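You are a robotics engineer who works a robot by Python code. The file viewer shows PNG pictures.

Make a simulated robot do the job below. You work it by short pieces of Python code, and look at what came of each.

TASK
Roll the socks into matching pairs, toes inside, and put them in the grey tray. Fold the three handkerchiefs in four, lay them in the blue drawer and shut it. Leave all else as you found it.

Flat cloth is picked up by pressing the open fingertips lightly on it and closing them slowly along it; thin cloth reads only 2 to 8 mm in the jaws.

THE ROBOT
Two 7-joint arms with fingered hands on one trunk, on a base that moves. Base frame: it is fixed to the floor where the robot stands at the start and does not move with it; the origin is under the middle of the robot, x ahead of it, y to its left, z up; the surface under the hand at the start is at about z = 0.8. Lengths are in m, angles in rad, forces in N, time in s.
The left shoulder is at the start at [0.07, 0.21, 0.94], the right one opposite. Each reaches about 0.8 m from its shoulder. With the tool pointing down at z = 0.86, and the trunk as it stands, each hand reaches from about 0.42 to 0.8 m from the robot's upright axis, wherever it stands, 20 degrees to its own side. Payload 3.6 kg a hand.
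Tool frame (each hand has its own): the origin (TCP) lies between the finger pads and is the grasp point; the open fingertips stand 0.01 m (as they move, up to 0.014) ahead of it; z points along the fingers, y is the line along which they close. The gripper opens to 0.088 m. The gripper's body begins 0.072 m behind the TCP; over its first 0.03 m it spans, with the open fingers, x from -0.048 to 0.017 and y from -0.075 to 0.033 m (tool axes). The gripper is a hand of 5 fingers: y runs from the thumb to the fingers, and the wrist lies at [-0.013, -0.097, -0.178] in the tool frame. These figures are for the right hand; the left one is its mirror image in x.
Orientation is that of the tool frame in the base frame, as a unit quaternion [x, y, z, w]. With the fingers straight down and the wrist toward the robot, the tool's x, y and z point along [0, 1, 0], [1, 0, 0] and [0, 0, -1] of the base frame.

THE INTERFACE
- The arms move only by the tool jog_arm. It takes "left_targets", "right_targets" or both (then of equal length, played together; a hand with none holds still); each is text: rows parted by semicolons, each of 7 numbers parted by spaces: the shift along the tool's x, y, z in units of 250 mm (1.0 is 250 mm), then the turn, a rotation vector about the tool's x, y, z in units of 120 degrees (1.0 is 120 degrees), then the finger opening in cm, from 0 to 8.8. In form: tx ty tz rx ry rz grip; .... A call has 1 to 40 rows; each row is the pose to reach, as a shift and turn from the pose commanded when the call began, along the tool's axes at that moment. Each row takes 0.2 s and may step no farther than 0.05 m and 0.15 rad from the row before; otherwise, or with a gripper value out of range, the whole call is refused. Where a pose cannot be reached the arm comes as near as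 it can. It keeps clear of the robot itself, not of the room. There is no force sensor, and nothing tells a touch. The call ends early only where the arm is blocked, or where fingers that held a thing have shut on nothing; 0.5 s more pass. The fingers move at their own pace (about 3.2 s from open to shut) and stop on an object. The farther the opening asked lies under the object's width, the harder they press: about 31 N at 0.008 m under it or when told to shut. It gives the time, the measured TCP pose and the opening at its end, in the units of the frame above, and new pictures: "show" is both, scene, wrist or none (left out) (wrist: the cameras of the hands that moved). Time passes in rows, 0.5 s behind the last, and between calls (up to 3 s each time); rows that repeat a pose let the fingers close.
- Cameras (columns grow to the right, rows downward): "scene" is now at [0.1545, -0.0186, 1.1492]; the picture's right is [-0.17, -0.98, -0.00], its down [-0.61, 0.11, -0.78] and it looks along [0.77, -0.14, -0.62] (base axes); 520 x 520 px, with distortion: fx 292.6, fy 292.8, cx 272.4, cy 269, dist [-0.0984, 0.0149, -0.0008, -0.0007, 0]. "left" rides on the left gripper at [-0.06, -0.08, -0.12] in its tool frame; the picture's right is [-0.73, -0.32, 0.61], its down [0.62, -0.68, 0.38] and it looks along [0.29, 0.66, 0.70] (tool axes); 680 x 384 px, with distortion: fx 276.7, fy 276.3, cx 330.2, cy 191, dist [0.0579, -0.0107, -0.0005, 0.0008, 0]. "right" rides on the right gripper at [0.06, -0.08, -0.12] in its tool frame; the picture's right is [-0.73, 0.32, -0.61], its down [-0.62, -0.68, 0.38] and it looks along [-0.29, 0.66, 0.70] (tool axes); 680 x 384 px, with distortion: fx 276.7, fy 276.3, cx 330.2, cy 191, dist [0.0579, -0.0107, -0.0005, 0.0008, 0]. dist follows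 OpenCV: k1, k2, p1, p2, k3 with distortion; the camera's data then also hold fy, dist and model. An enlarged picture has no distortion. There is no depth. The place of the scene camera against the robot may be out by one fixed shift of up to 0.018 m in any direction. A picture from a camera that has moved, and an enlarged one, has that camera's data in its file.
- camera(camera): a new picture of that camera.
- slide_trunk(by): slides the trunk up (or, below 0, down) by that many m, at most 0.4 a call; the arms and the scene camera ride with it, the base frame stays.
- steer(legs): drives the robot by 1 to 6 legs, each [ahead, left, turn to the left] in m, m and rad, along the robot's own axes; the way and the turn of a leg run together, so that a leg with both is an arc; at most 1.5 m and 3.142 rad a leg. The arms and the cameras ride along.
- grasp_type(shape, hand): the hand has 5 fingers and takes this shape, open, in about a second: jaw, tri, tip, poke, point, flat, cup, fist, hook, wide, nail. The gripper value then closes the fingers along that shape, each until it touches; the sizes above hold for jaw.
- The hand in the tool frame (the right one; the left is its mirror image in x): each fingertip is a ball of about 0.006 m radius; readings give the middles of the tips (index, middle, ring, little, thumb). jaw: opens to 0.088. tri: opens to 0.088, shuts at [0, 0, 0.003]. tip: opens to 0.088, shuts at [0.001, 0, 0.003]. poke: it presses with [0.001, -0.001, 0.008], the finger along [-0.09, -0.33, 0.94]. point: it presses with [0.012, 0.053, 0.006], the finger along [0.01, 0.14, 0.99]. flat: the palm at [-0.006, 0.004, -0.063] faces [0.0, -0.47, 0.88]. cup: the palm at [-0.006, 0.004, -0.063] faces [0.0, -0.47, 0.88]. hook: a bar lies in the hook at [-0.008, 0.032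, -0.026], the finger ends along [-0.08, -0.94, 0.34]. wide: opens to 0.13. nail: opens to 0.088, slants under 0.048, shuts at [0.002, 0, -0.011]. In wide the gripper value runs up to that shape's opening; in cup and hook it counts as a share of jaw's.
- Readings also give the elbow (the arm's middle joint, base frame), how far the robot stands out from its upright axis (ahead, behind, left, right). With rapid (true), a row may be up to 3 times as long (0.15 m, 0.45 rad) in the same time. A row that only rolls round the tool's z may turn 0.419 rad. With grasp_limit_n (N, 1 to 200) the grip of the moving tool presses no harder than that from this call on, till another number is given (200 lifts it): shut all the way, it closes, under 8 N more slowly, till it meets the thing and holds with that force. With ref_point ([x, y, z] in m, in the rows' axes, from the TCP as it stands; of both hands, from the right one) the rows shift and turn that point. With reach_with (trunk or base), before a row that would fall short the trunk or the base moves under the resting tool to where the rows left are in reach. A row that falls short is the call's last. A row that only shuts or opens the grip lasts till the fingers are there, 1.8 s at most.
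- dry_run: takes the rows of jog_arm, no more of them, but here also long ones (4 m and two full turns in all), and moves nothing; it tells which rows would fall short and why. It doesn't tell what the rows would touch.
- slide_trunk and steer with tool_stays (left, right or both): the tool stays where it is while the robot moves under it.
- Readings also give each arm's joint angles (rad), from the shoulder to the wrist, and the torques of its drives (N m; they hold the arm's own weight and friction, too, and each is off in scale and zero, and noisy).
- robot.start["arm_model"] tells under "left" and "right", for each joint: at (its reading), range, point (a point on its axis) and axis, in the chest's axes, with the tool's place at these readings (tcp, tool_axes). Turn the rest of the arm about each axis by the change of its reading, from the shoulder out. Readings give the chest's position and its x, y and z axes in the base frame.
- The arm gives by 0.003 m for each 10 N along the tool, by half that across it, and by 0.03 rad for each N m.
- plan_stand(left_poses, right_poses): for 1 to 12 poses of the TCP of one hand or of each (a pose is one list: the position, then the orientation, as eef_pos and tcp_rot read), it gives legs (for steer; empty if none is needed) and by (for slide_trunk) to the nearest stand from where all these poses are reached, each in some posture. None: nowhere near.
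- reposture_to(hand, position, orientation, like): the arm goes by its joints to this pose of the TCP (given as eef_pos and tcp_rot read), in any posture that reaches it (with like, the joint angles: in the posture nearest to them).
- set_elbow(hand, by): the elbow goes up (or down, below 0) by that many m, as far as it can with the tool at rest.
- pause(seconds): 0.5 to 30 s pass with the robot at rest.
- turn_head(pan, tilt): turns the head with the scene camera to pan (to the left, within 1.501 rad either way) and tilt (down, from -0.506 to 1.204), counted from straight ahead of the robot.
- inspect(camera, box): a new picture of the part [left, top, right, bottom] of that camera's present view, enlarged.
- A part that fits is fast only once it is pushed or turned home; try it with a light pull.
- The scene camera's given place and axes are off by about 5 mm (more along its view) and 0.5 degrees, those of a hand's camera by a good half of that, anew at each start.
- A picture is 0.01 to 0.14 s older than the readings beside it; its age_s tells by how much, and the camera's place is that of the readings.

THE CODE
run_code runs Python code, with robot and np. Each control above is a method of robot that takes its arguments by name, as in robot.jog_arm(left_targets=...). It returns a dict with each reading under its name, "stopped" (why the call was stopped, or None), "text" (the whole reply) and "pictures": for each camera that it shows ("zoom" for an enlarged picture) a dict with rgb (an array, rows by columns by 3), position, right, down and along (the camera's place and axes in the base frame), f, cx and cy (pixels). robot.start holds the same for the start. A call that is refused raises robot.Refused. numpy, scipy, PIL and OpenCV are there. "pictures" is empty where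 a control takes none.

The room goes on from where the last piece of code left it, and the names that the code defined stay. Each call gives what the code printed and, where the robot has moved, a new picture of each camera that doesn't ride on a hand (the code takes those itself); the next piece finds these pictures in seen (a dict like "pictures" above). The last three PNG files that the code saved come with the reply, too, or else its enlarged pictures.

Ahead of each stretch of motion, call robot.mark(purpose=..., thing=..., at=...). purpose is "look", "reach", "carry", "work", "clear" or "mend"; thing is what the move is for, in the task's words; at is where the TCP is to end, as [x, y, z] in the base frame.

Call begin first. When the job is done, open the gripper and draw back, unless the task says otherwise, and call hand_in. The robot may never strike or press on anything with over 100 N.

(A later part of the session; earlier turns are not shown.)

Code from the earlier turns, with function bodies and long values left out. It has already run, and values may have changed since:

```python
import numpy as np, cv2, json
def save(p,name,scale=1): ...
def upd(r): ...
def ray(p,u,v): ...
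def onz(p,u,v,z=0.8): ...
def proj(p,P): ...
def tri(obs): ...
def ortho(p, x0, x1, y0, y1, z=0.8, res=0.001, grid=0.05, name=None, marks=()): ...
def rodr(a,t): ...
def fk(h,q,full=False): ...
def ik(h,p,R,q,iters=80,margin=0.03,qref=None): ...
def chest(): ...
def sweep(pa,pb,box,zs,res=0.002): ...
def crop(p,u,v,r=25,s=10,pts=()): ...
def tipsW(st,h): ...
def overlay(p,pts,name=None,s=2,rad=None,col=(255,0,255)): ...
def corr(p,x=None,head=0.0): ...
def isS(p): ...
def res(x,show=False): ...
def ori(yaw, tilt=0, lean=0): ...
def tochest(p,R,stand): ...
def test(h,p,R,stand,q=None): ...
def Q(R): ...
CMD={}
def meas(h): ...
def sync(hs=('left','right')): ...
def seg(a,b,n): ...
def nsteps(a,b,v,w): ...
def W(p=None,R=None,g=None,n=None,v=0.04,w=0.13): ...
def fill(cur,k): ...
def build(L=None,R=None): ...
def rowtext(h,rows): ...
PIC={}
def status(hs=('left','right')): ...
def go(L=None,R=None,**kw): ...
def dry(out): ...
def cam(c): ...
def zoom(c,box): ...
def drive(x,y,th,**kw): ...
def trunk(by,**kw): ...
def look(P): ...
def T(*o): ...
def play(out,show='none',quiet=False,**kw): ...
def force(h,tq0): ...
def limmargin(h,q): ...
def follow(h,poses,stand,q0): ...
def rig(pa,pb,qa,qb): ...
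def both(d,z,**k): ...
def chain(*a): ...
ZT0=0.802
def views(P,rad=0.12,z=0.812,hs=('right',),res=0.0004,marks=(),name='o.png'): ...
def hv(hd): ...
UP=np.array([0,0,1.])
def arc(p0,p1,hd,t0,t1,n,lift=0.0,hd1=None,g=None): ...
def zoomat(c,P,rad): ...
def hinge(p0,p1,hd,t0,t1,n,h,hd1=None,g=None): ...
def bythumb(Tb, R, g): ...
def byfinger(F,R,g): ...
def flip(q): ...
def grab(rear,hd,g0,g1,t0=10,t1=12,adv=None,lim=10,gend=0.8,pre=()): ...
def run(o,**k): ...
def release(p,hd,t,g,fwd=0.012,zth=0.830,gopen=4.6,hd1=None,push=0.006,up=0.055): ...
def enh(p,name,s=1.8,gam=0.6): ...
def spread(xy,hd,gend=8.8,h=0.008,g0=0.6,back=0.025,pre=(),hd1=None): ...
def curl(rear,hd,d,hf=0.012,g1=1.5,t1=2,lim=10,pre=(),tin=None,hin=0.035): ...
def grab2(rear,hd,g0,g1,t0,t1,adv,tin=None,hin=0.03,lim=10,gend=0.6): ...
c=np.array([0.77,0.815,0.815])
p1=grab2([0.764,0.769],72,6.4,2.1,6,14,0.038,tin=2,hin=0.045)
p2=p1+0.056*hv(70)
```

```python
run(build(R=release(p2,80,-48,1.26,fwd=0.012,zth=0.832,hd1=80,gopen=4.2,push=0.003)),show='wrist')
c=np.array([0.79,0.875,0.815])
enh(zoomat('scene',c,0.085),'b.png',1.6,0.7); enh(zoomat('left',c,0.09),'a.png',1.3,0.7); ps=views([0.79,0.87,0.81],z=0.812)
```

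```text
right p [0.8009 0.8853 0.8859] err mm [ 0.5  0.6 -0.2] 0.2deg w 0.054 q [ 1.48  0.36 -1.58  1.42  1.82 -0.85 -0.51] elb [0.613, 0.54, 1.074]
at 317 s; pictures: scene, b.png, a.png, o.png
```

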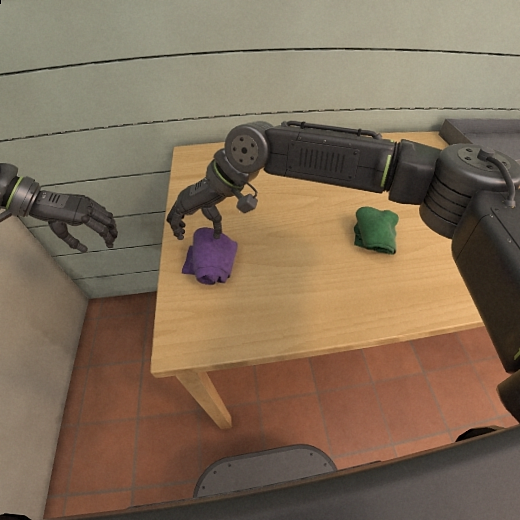

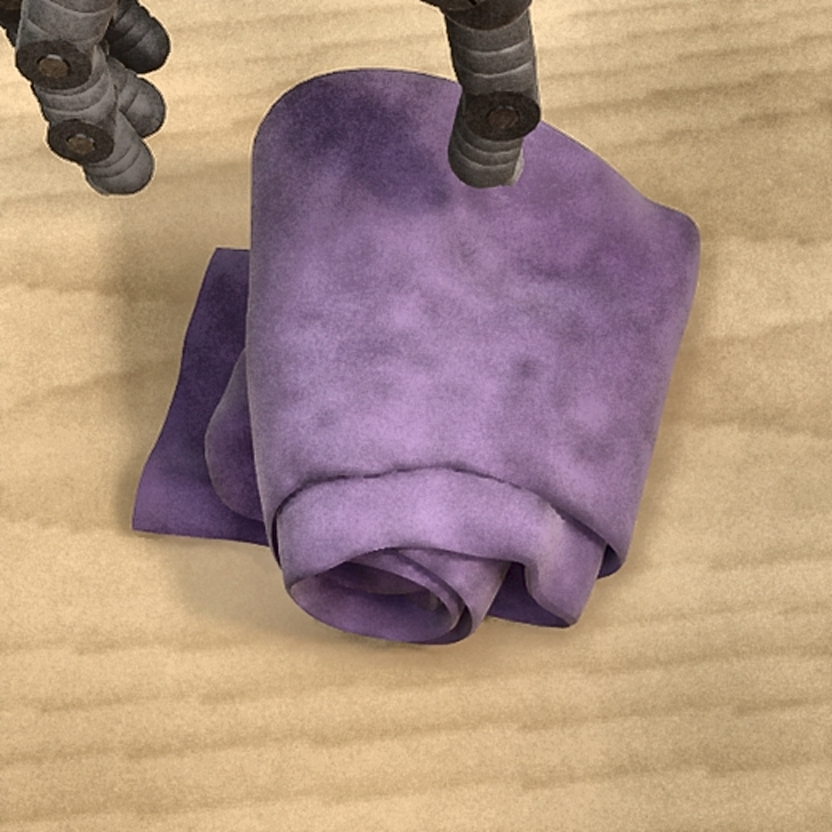

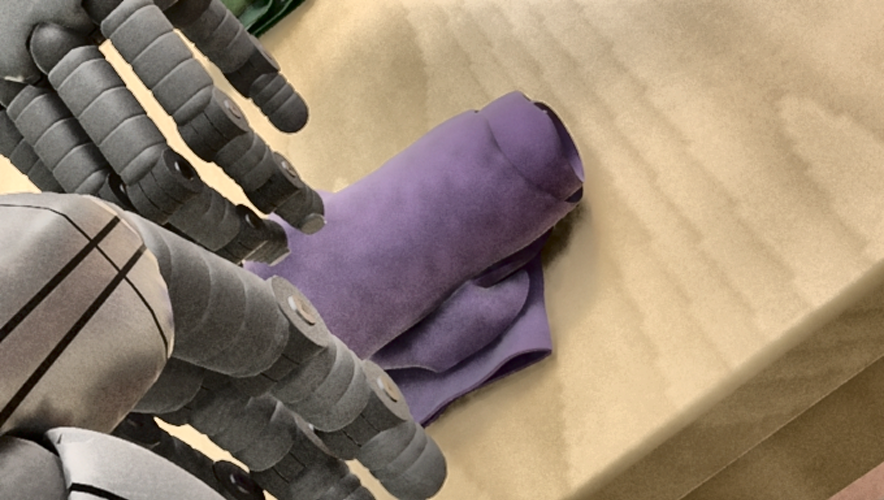

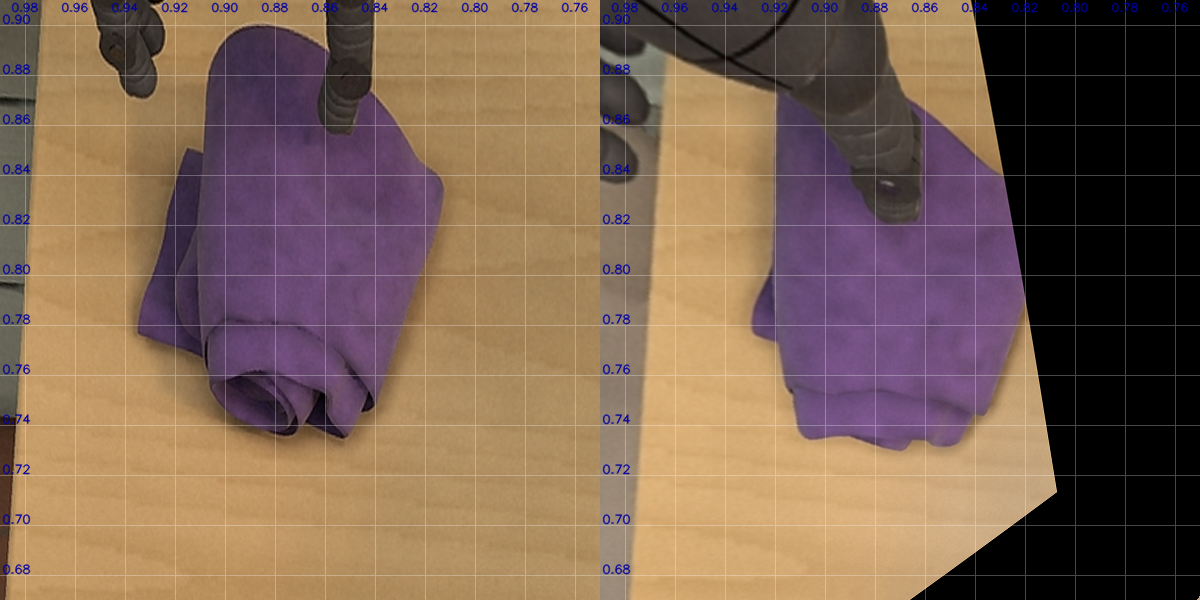

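```python
robot.mark(purpose='reach',thing='green socks',at=[0.797,0.505,0.815])
run(build(R=[W([0.795,0.70,0.92],ori(80,3),7.0),W([0.79,0.505,0.89],ori(78,3),8.8,n=5)]),show='wrist')
ps=views([0.79,0.50,0.81],z=0.812); enh(zoomat('right',[0.79,0.50,0.82],0.1),'a.png',1.3,0.7)
```

```text
right p [0.7898 0.5049 0.89  ] err mm [-0.2 -0.1  0. ] 0.1deg w 0.0869 q [ 1.4   1.05 -1.43  1.28  2.16 -1.3  -1.28] elb [0.485, 0.375, 1.074]
at 320 s; pictures: scene, o.png, a.png
```

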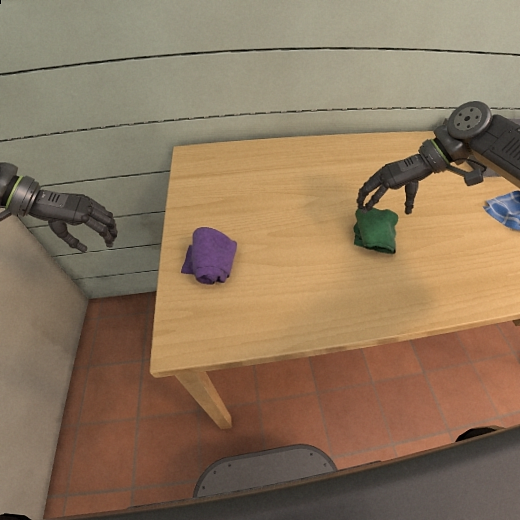

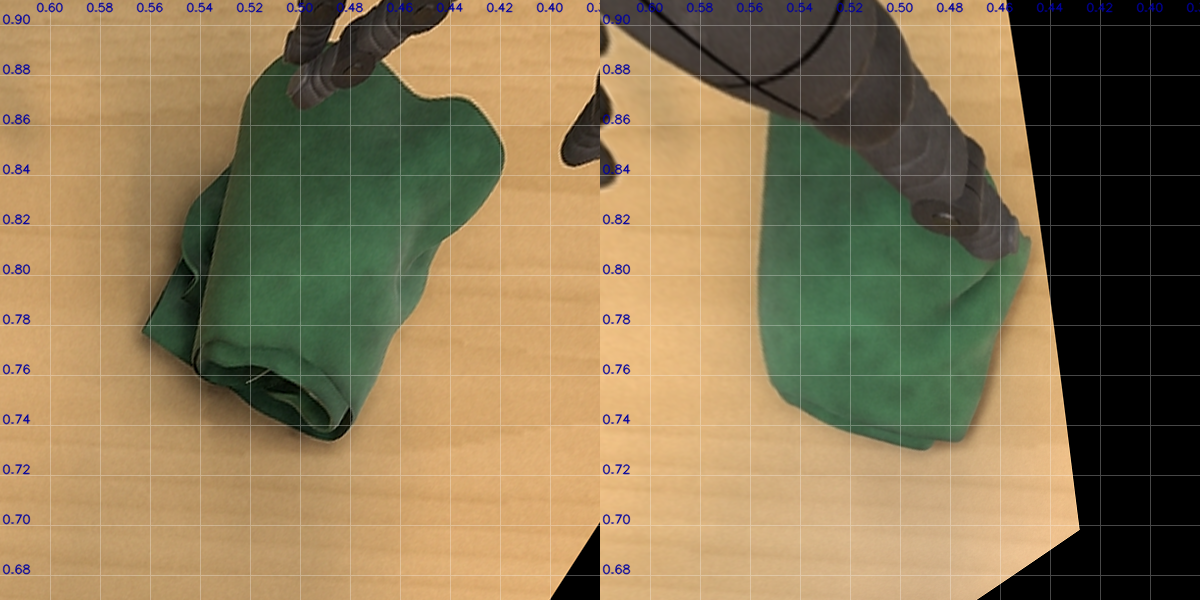

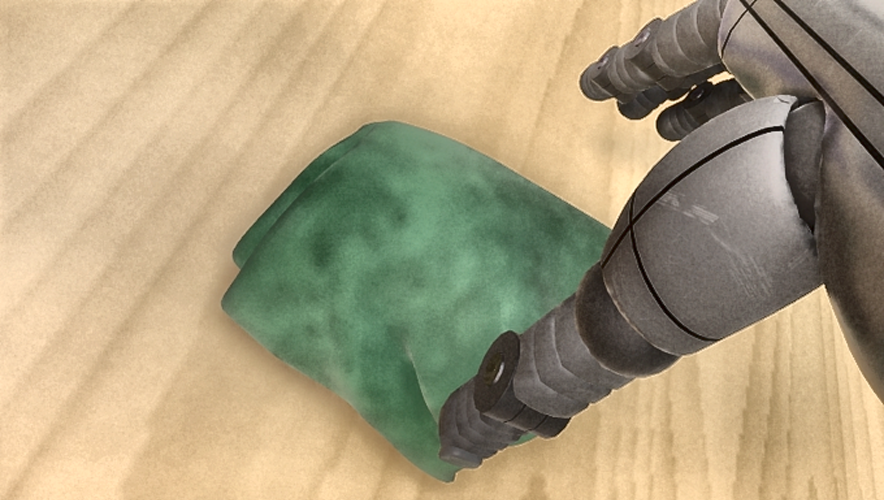

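```python
hd=78; u=hv(hd); Tb=np.array([0.786,0.450,ZT0+0.0075])
R0=ori(hd,1); p0=bythumb(Tb,R0,8.8); R1=ori(hd,4); p1=bythumb(Tb+0.040*u,R1,3.6)
run(build(R=[W(p0+0.04*UP,R0),W(p0,v=0.012),W(p1,R1,3.6,n=11),W(g=3.0,n=2)]),show='wrist',grasp_limit_n=7)
enh(zoomat('scene',p1+[-0.02,0,0.01],0.08),'a.png',1.7,0.7); enh(zoomat('right',p1,0.08),'b.png',1.4,0.7)
```

```text
right p [0.7998 0.513  0.8138] err mm [0.4 0.1 0.6] 0.1deg w 0.0278 q [ 1.26  0.96 -1.44  1.16  2.18 -1.2  -1.42] elb [0.5, 0.39, 1.044]
at 325 s; pictures: scene, a.png, b.png
```

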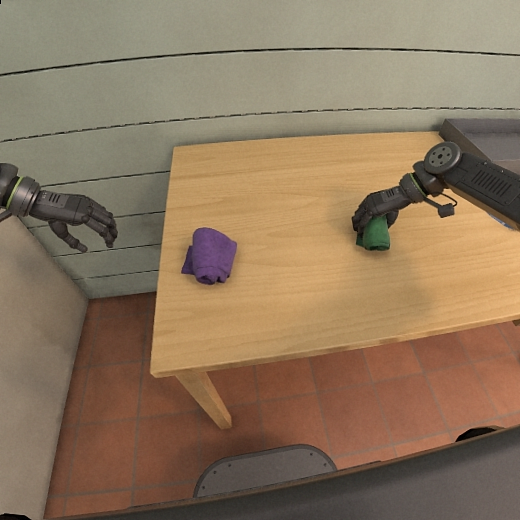

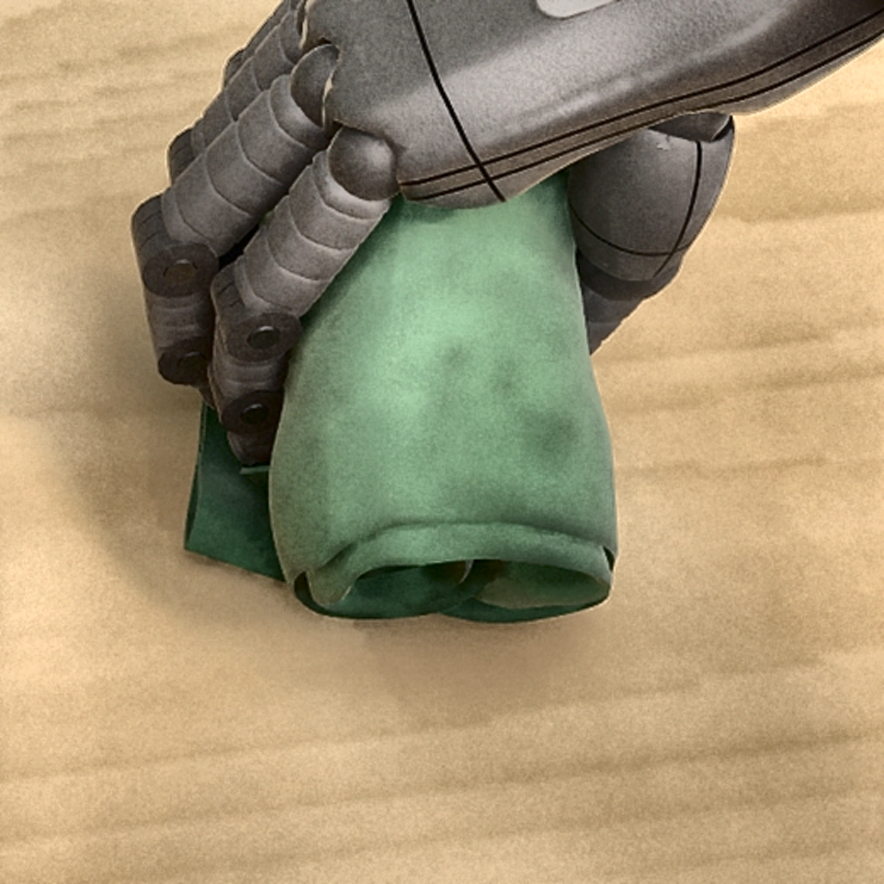

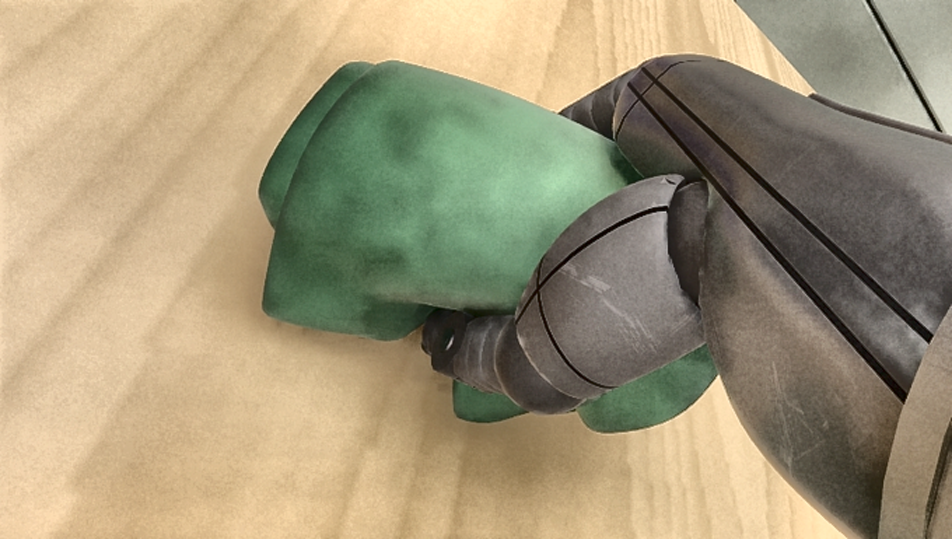

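```python
robot.mark(purpose='mend',thing='green socks',at=[0.80,0.53,0.815])
run(build(R=[W(p1-0.012*u+0.003*UP,g=6.4,n=7),W(p1-0.014*u+0.075*UP,g=8.0,v=0.015),W([0.73,0.55,0.93],ori(55,-10),8.8)],L=[W(),W(),W([0.80,1.06,0.93],ori(-100,20),0.6)]))
drive(0.295,0.54,-0.05); look([0.76,0.42,0.81]); status()
ps=views([0.79,0.50,0.81],z=0.808,hs=('left',)); enh(zoomat('left',[0.79,0.52,0.815],0.09),'a.png',1.3,0.7); enh(zoomat('scene',[0.79,0.52,0.815],0.085),'b.png',1.5,0.7)
```

```text
left p [0.8    1.0598 0.9305] err mm [ 0.  -0.2  0.5] 0.3deg w 0.0089 q [ 1.58  0.94 -1.71  1.24  2.63 -1.36 -1.59] elb [0.553, 1.277, 1.099]
right p [0.7298 0.5502 0.9301] err mm [-0.2  0.2  0.1] 0.4deg w 0.0847 q [ 1.58  1.21 -1.52  1.86  1.76 -1.2  -0.39] elb [0.443, 0.352, 1.104]
stand [0.297, 0.5393, -0.039] None
left p [0.8339 0.7506 0.9308] err mm [-0.1  0.7  0. ] 0.0deg w 0.007 q [ 1.58  0.94 -1.71  1.24  2.63 -1.37 -1.59] elb [0.587, 0.966, 1.099]
right p [0.7654 0.241  0.9301] err mm [0.  0.5 0.2] 0.0deg w 0.0847 q [ 1.58  1.21 -1.52  1.85  1.76 -1.2  -0.39] elb [0.48, 0.041, 1.104]
at 332 s; pictures: scene, o.png, a.png, b.png
```

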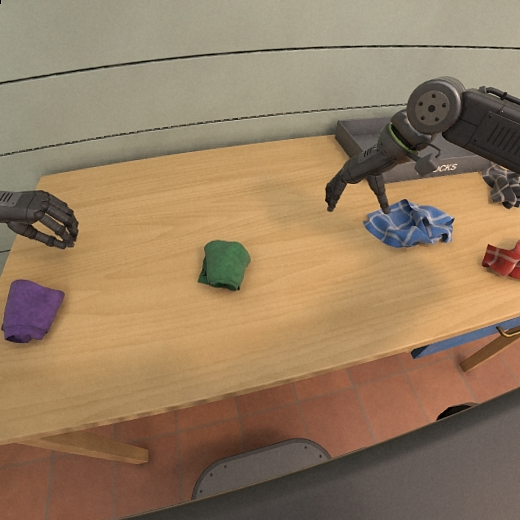

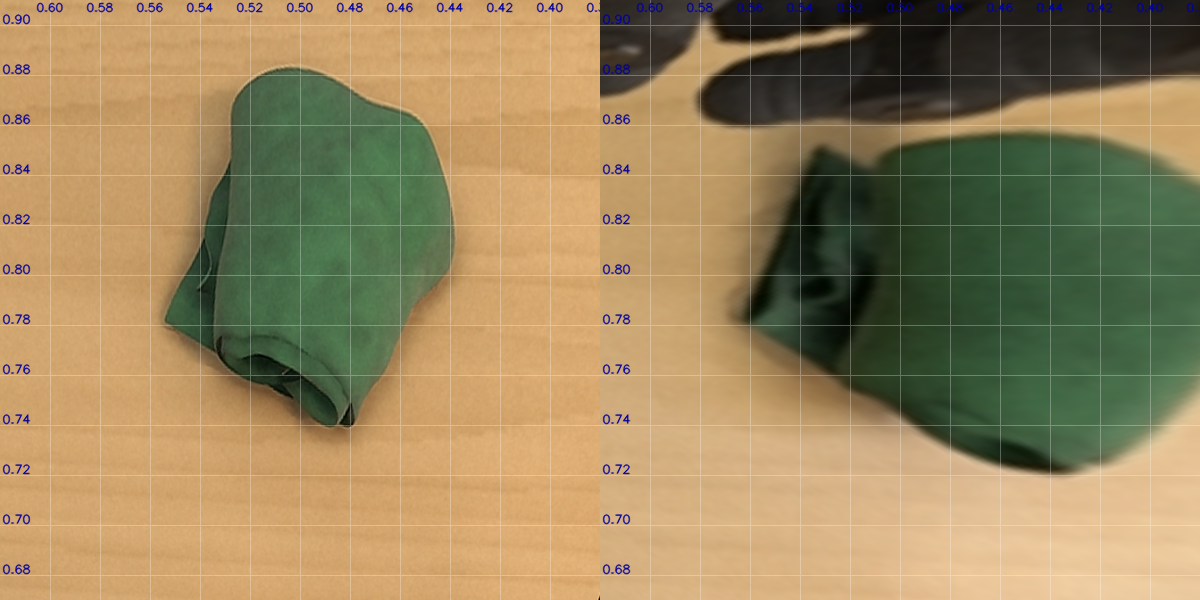

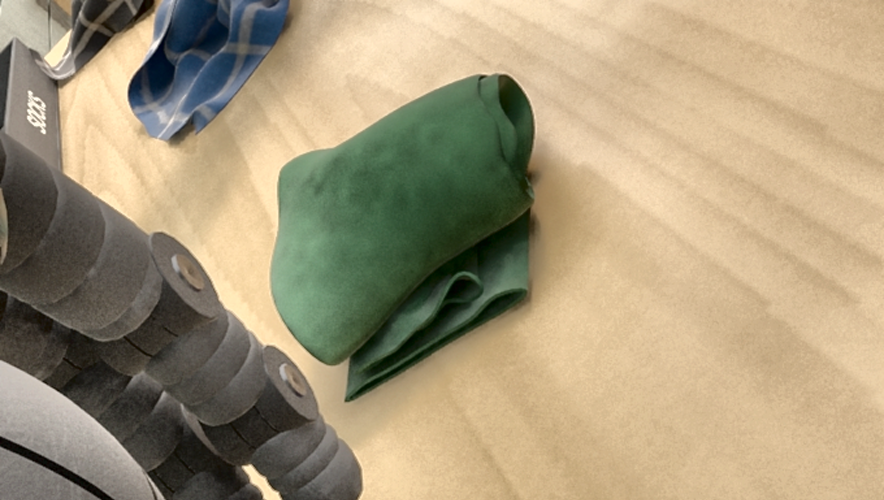

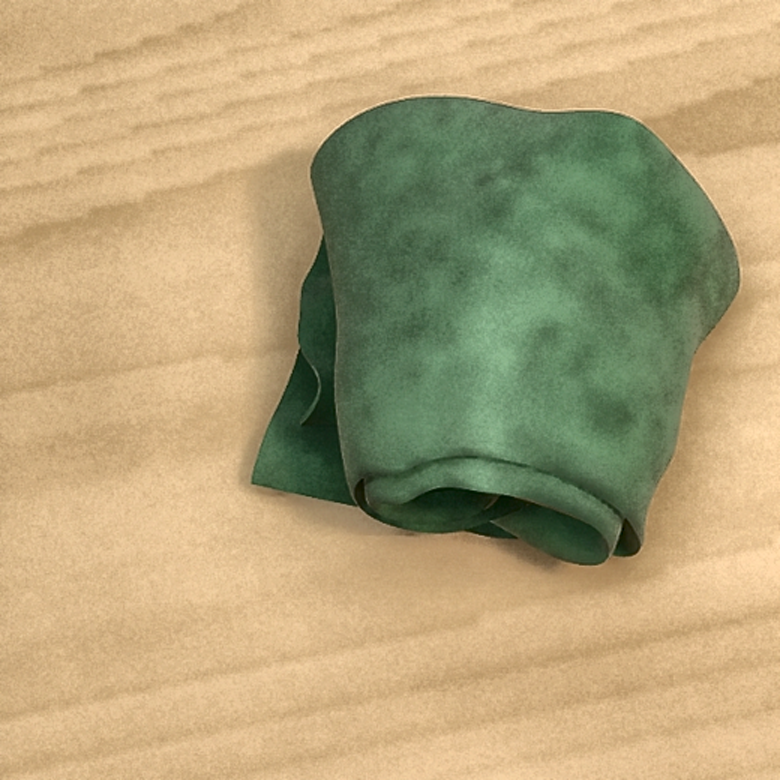

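```python
ks=spread([0.812,0.529],-108,h=0.014,pre=[W([0.825,0.62,0.88],ori(-106,26),0.6)],back=0.03)
run(build(L=ks),show='wrist')
enh(zoomat('left',[0.79,0.48,0.815],0.1),'a.png',1.3,0.7); enh(zoomat('scene',[0.79,0.46,0.815],0.12),'b.png',1.5,0.7)
```

```text
left p [0.7968 0.4828 0.816 ] err mm [ 0.2  1.1 -0.6] 0.2deg w 0.0844 q [ 1.39  0.38 -1.68  1.32  2.18 -0.94 -1.2 ] elb [0.667, 0.819, 1.044]
at 339 s; pictures: scene, a.png, b.png
```

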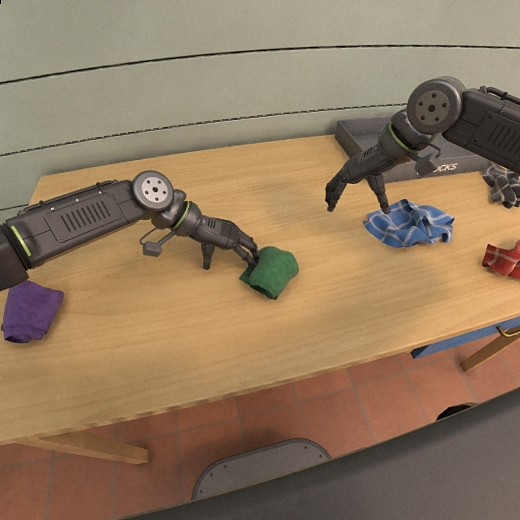

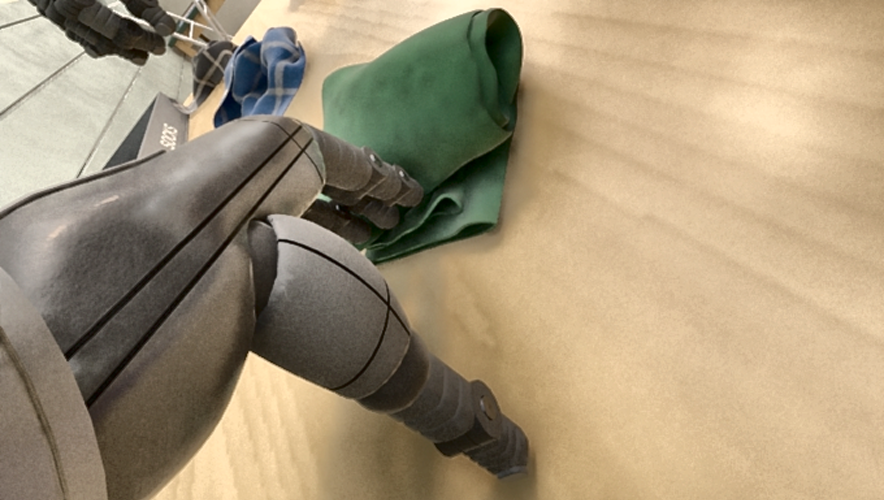

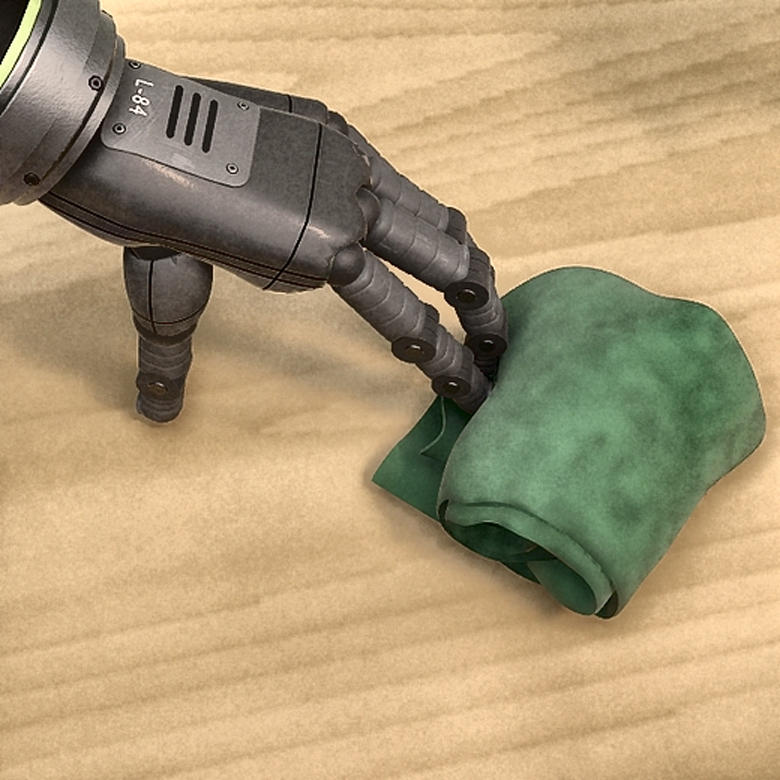

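```python
p,R,g=CMD['left']
run(build(L=[W(p+0.03*UP-0.01*hv(-108),v=0.015),W([0.84,0.60,0.89],ori(-105,15),0.6,n=10)]),show='wrist')
ps=views([0.765,0.41,0.81],z=0.812,hs=('left',))
```

```text
left p [0.8397 0.6013 0.8897] err mm [-0.3  1.3 -0.3] 0.1deg w 0.0089 q [ 1.43  0.64 -1.54  1.27  2.37 -1.19 -1.37] elb [0.641, 0.893, 1.065]
at 342 s; pictures: scene, o.png
```

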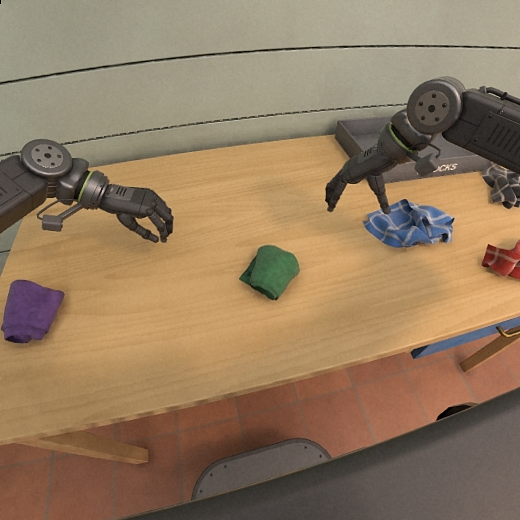

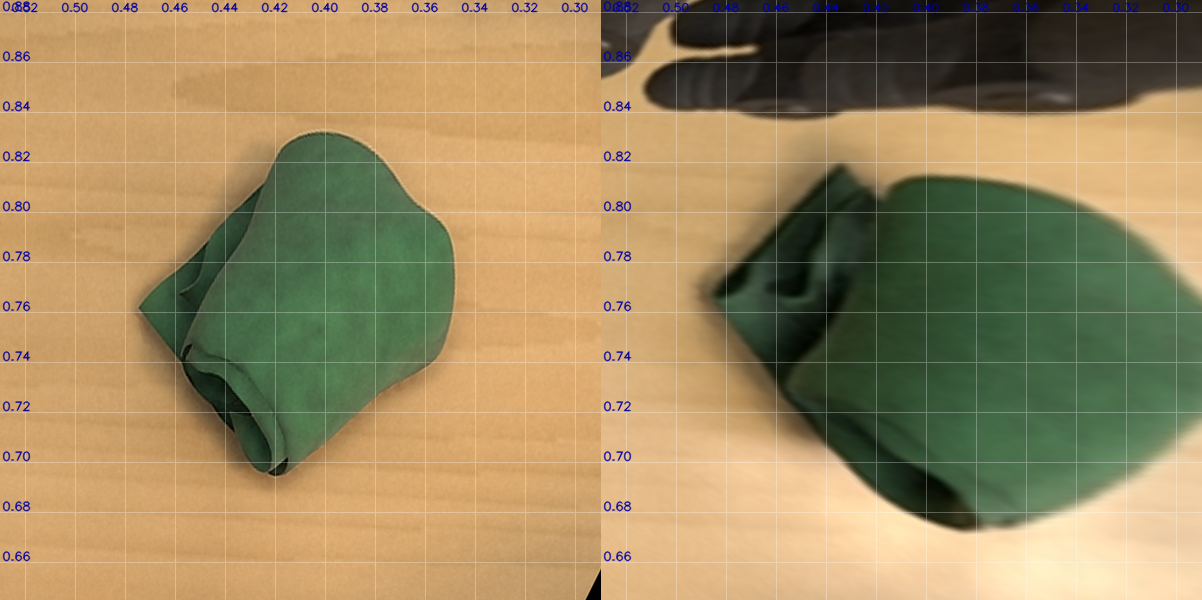

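```python
hd=52; u=hv(hd); p0=np.array([0.760,0.421,0.820])
robot.mark(purpose='mend',thing='green socks',at=[0.82,0.42,0.83])
run(build(R=[W([0.765,0.34,0.90],ori(hd,-8),4.8,n=6),W(p0+0.045*UP,v=0.03),W(p0,v=0.012),W(p0+0.006*u,g=0.8,n=9),W(g=0.4,n=2)],L=[W([0.84,0.72,0.92])]),show='wrist',grasp_limit_n=10)
p1=np.array([0.822,0.525,0.821])
run(build(R=[W(p1,ori(90,-8),v=0.016,w=0.09)]),show='wrist')
enh(zoomat('left',p1,0.1),'a.png',1.3,0.7); enh(zoomat('scene',p1,0.11),'b.png',1.5,0.7)
```

```text
left p [0.8394 0.7221 0.9199] err mm [-0.6  2.1 -0.1] 0.1deg w 0.0063 q [ 1.51  0.84 -1.58  1.22  2.46 -1.41 -1.52] elb [0.608, 0.944, 1.087]
right p [0.763  0.4265 0.8223] err mm [-0.7  0.8  2.3] 0.4deg w 0.0185 q [ 1.4   0.8  -1.65  1.96  1.25 -0.94  0.28] elb [0.579, 0.115, 1.0589]
right p [0.8215 0.5257 0.8229] err mm [-0.5  0.7  1.9] 0.4deg w 0.0155 q [ 1.38  0.36 -1.56  1.36  1.72 -1.07 -0.69] elb [0.645, 0.232, 1.046]
at 351 s; pictures: scene, a.png, b.png
```

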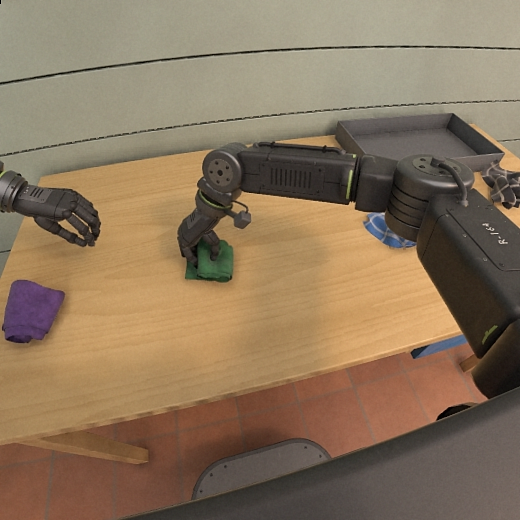

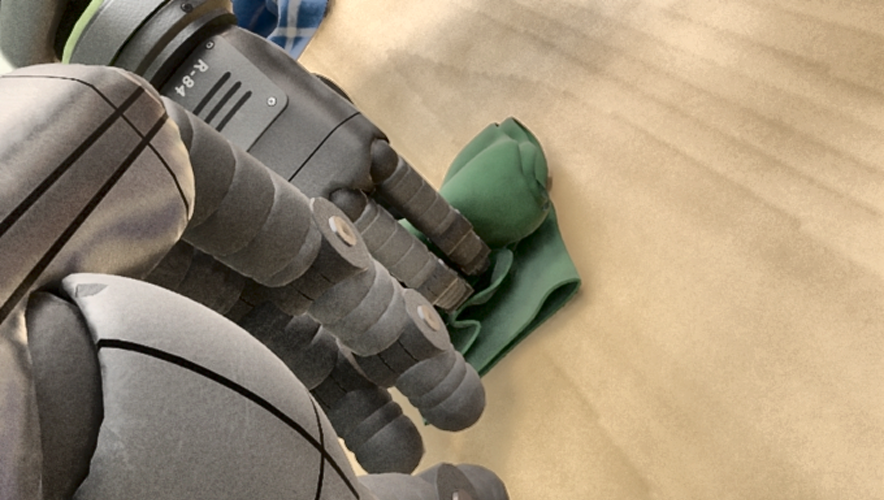

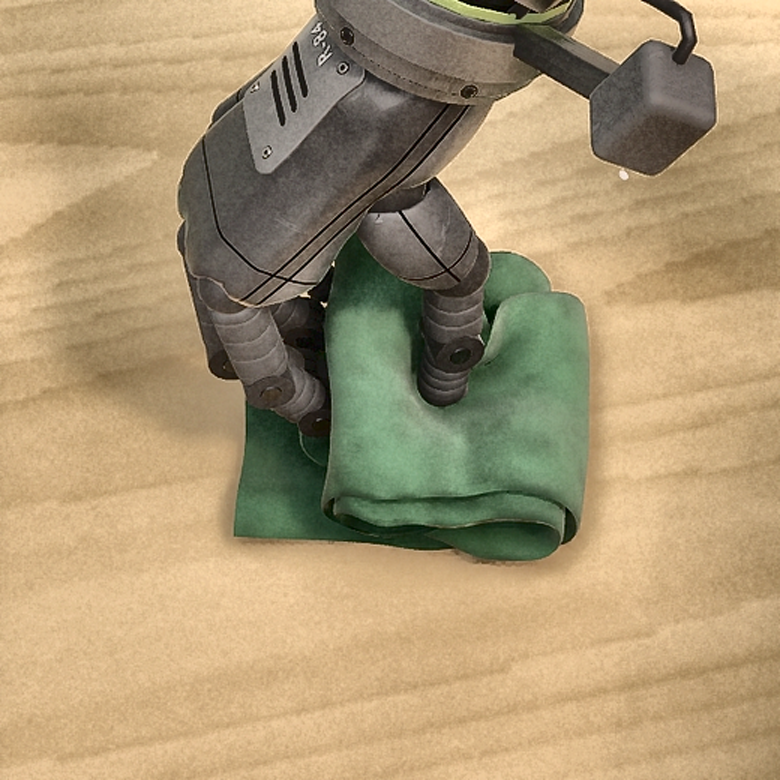

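```python
p2=np.array([0.815,0.405,0.828])
ks=hinge(p1,p2,90,-8,30,12,0.05,hd1=80)
u=hv(80)
ks+=[W(p2+0.004*UP,g=3.0,n=4),W(p2-0.025*u+0.012*UP,g=4.0,v=0.012),W(p2-0.03*u+0.06*UP,ori(75,10),g=6.0,v=0.02)]
run(build(R=ks),show='wrist')
c=np.array([0.81,0.47,0.81]); enh(zoomat('scene',c,0.14),'b.png',1.6,0.7); ps=views(c,z=0.81,hs=('left',))
```

```text
right p [0.8095 0.3757 0.8883] err mm [-0.3  0.2  0.3] 0.1deg w 0.0596 q [ 1.27  0.94 -1.32  1.7   1.94 -0.95 -0.78] elb [0.544, 0.086, 1.047]
at 356 s; pictures: scene, b.png, o.png
```

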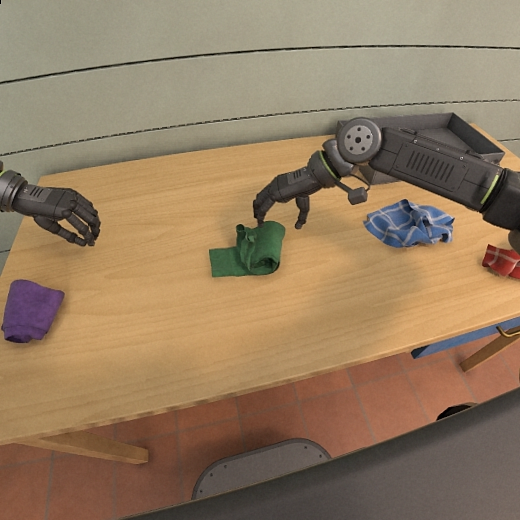

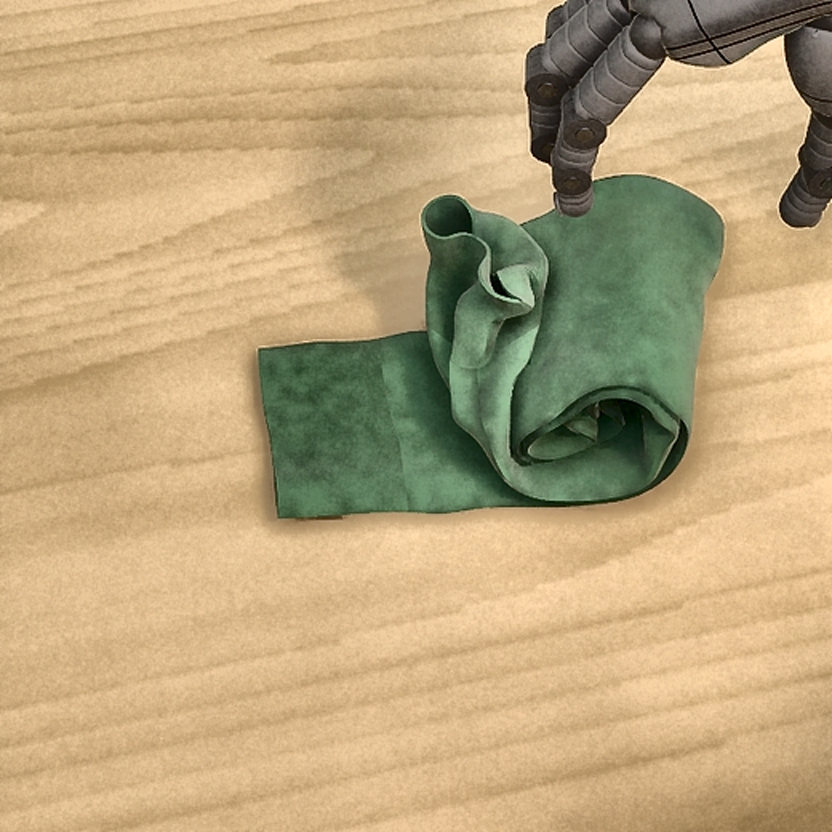

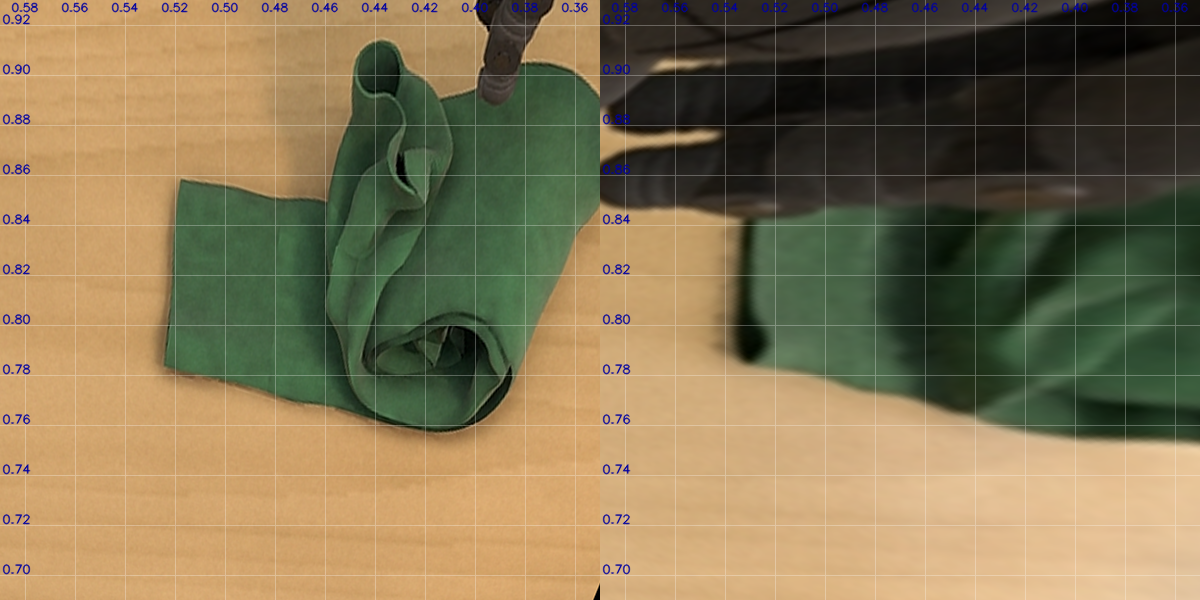

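```python
A=zoomat('scene',c,0.12); B=zoomat('left',[0.82,0.44,0.84],0.12); C=zoomat('right',[0.82,0.44,0.84],0.1)
save(A,'a.png',1.6); save(B,'b.png',1.4); save(C,'c.png',1.4)
```

```text
at 356 s; pictures: a.png, b.png, c.png
```

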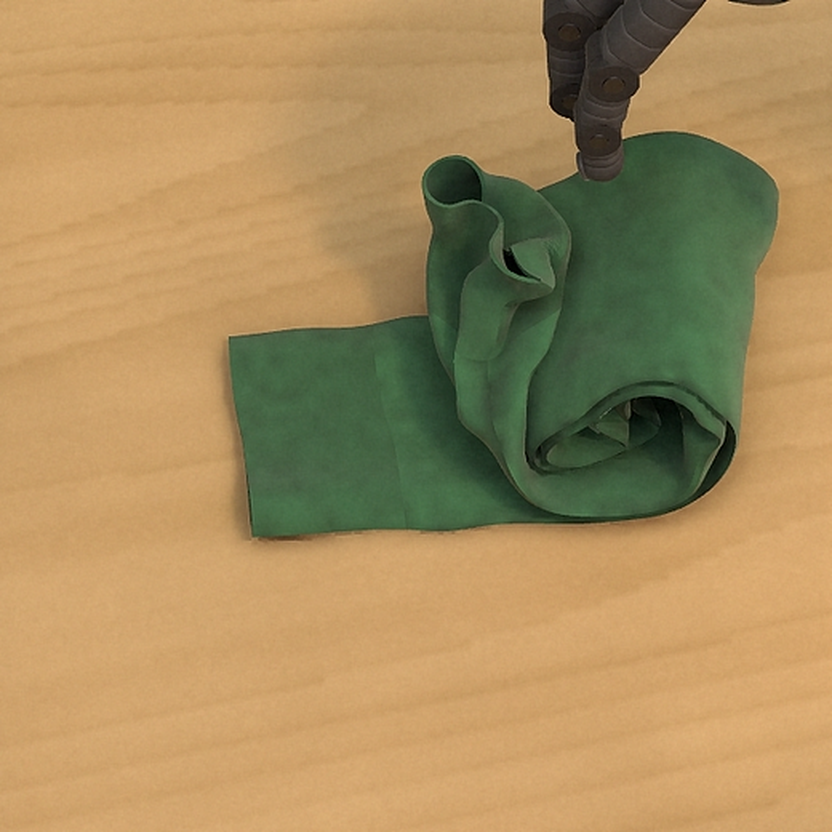

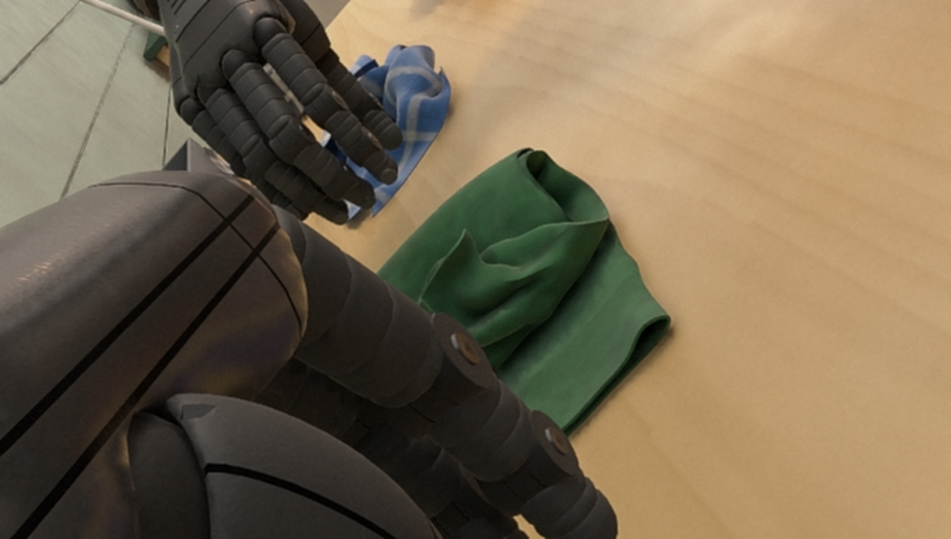

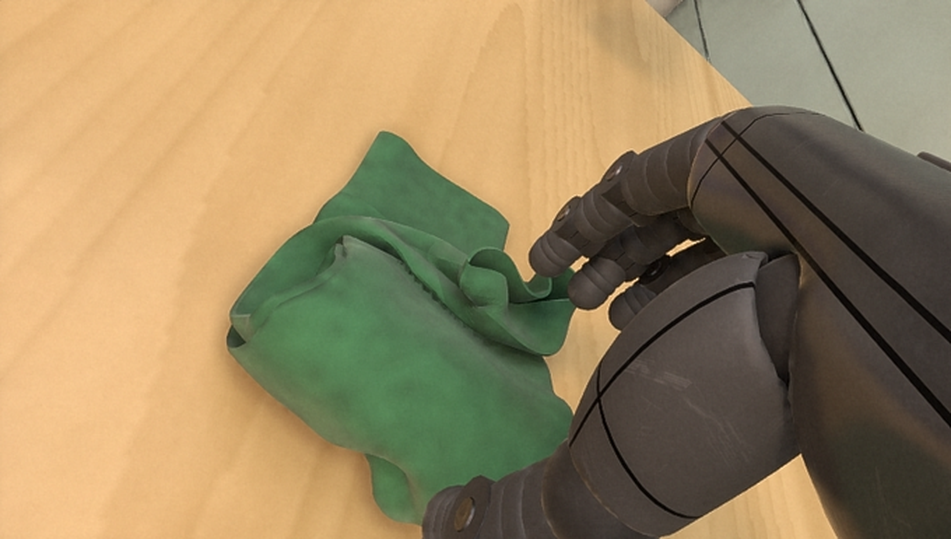

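```python
T((A,553,285,1.6),(B,465,230,1.4)); T((A,553,285,1.6),(C,457,282,1.4)); T((A,500,250,1.6),(C,495,252,1.4)); T((A,450,180,1.6),(C,560,280,1.4));T((A,568,235,1.6),(C,548,355,1.4))
```

```text
[0.8107 0.4289 0.8528] [0.4 0.4]
[0.8122 0.4273 0.8476] [2.9 2.9]
[0.8207 0.4399 0.8566] [3.1 3.1]
[0.8537 0.4465 0.854 ] [3.3 3.3]
[0.8482 0.4162 0.8402] [5.8 5.8]
at 356 s; pictures: none, as the robot has not moved
```

```python
robot.mark(purpose='mend',thing='green socks',at=[0.815,0.505,0.811])
run(build(L=[W([0.83,0.52,0.90],ori(-95,8),4.6,n=6),W([0.826,0.440,0.88]),W([0.826,0.438,0.847],v=0.012),W(g=0,n=9),W([0.822,0.485,0.842],ori(-96,14),v=0.012),W([0.818,0.508,0.822],v=0.012),W([0.818,0.508,0.8095],v=0.006)],
          R=[W([0.77,0.24,0.92],ori(70,-15),8.8)]),show='wrist',grasp_limit_n=10)
enh(zoomat('scene',c,0.14),'b.png',1.6,0.7); ps=views([0.81,0.43,0.81],z=0.812,hs=('left',))
```

```text
left p [0.8178 0.5087 0.8115] err mm [-0.2  0.7  2. ] 0.4deg w 0.0044 q [ 1.35  0.51 -1.68  1.38  2.25 -0.77 -1.18] elb [0.653, 0.856, 1.036]
right p [0.7695 0.24   0.9201] err mm [-0.5  0.   0.1] 0.1deg w 0.0881 q [ 1.54  1.12 -1.48  1.75  1.8  -1.33 -0.65] elb [0.505, 0.054, 1.098]
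at 364 s; pictures: scene, b.png, o.png
```

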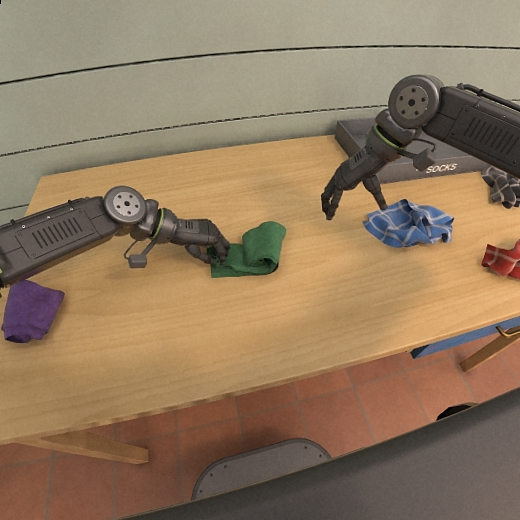

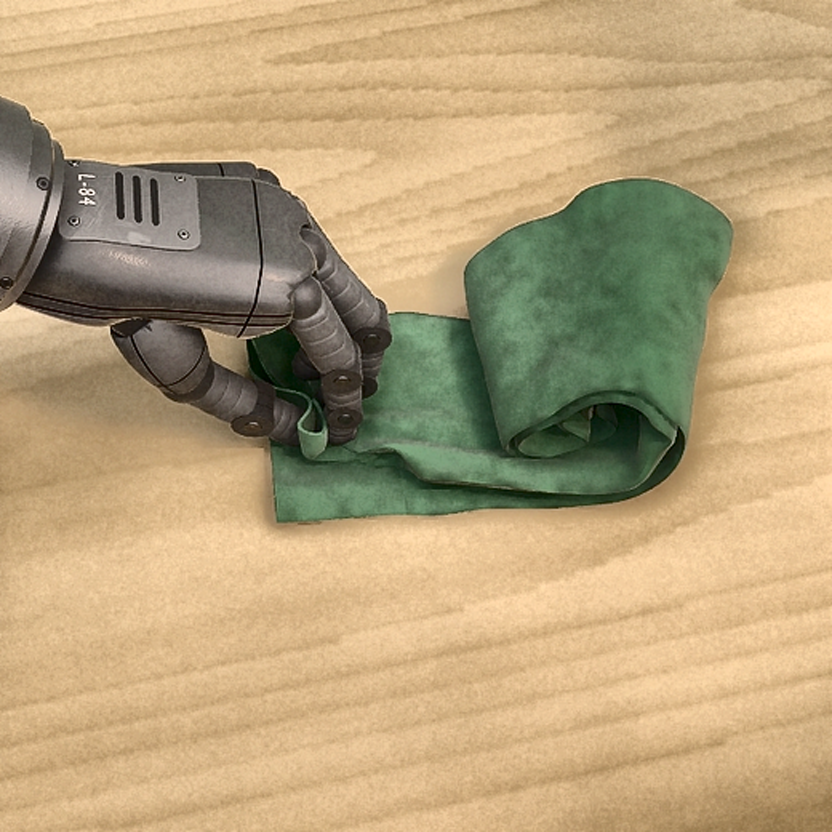

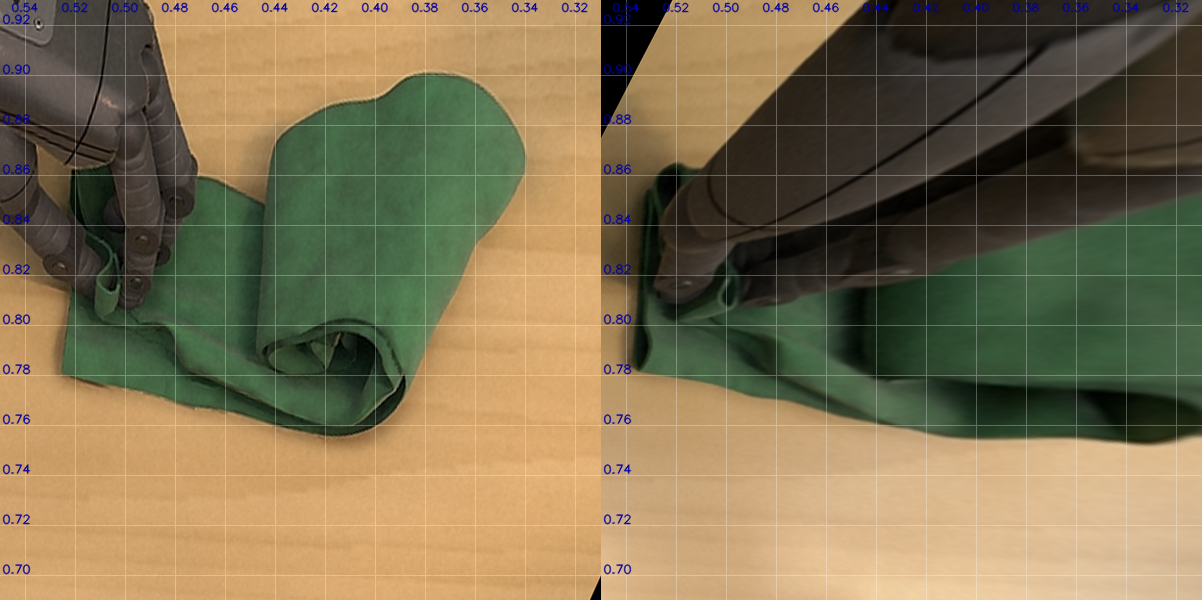

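```python
g=8.8
def fp(x,y,z,hd,t): R=ori(hd,t); return W(byfinger(np.array([x,y,z])+hv(hd+90)*0.005,R,g),R,g,v=0.012,w=0.1)
robot.mark(purpose='mend',thing='green socks',at=[0.70,0.28,0.84])
k0=fp(0.818,0.449,0.865,82,-20); k0['v']=0.035
run(build(R=[k0,fp(0.816,0.449,0.817,82,-20),fp(0.802,0.39,0.8165,76,-26),fp(0.783,0.335,0.8165,55,-28),fp(0.74,0.305,0.8165,30,-28)]),show='wrist')
enh(zoomat('scene',[0.76,0.36,0.81],0.18),'b.png',1.6,0.7); save(PIC['right'],'a.png',1.3)
```

```text
right p [0.7016 0.2892 0.844 ] err mm [1.1 1.2 1.4] 0.5deg w 0.0847 q [ 1.61  1.08 -1.8   2.08  1.41 -1.25  0.46] elb [0.515, 0.059, 1.101]
at 370 s; pictures: scene, b.png, a.png
```

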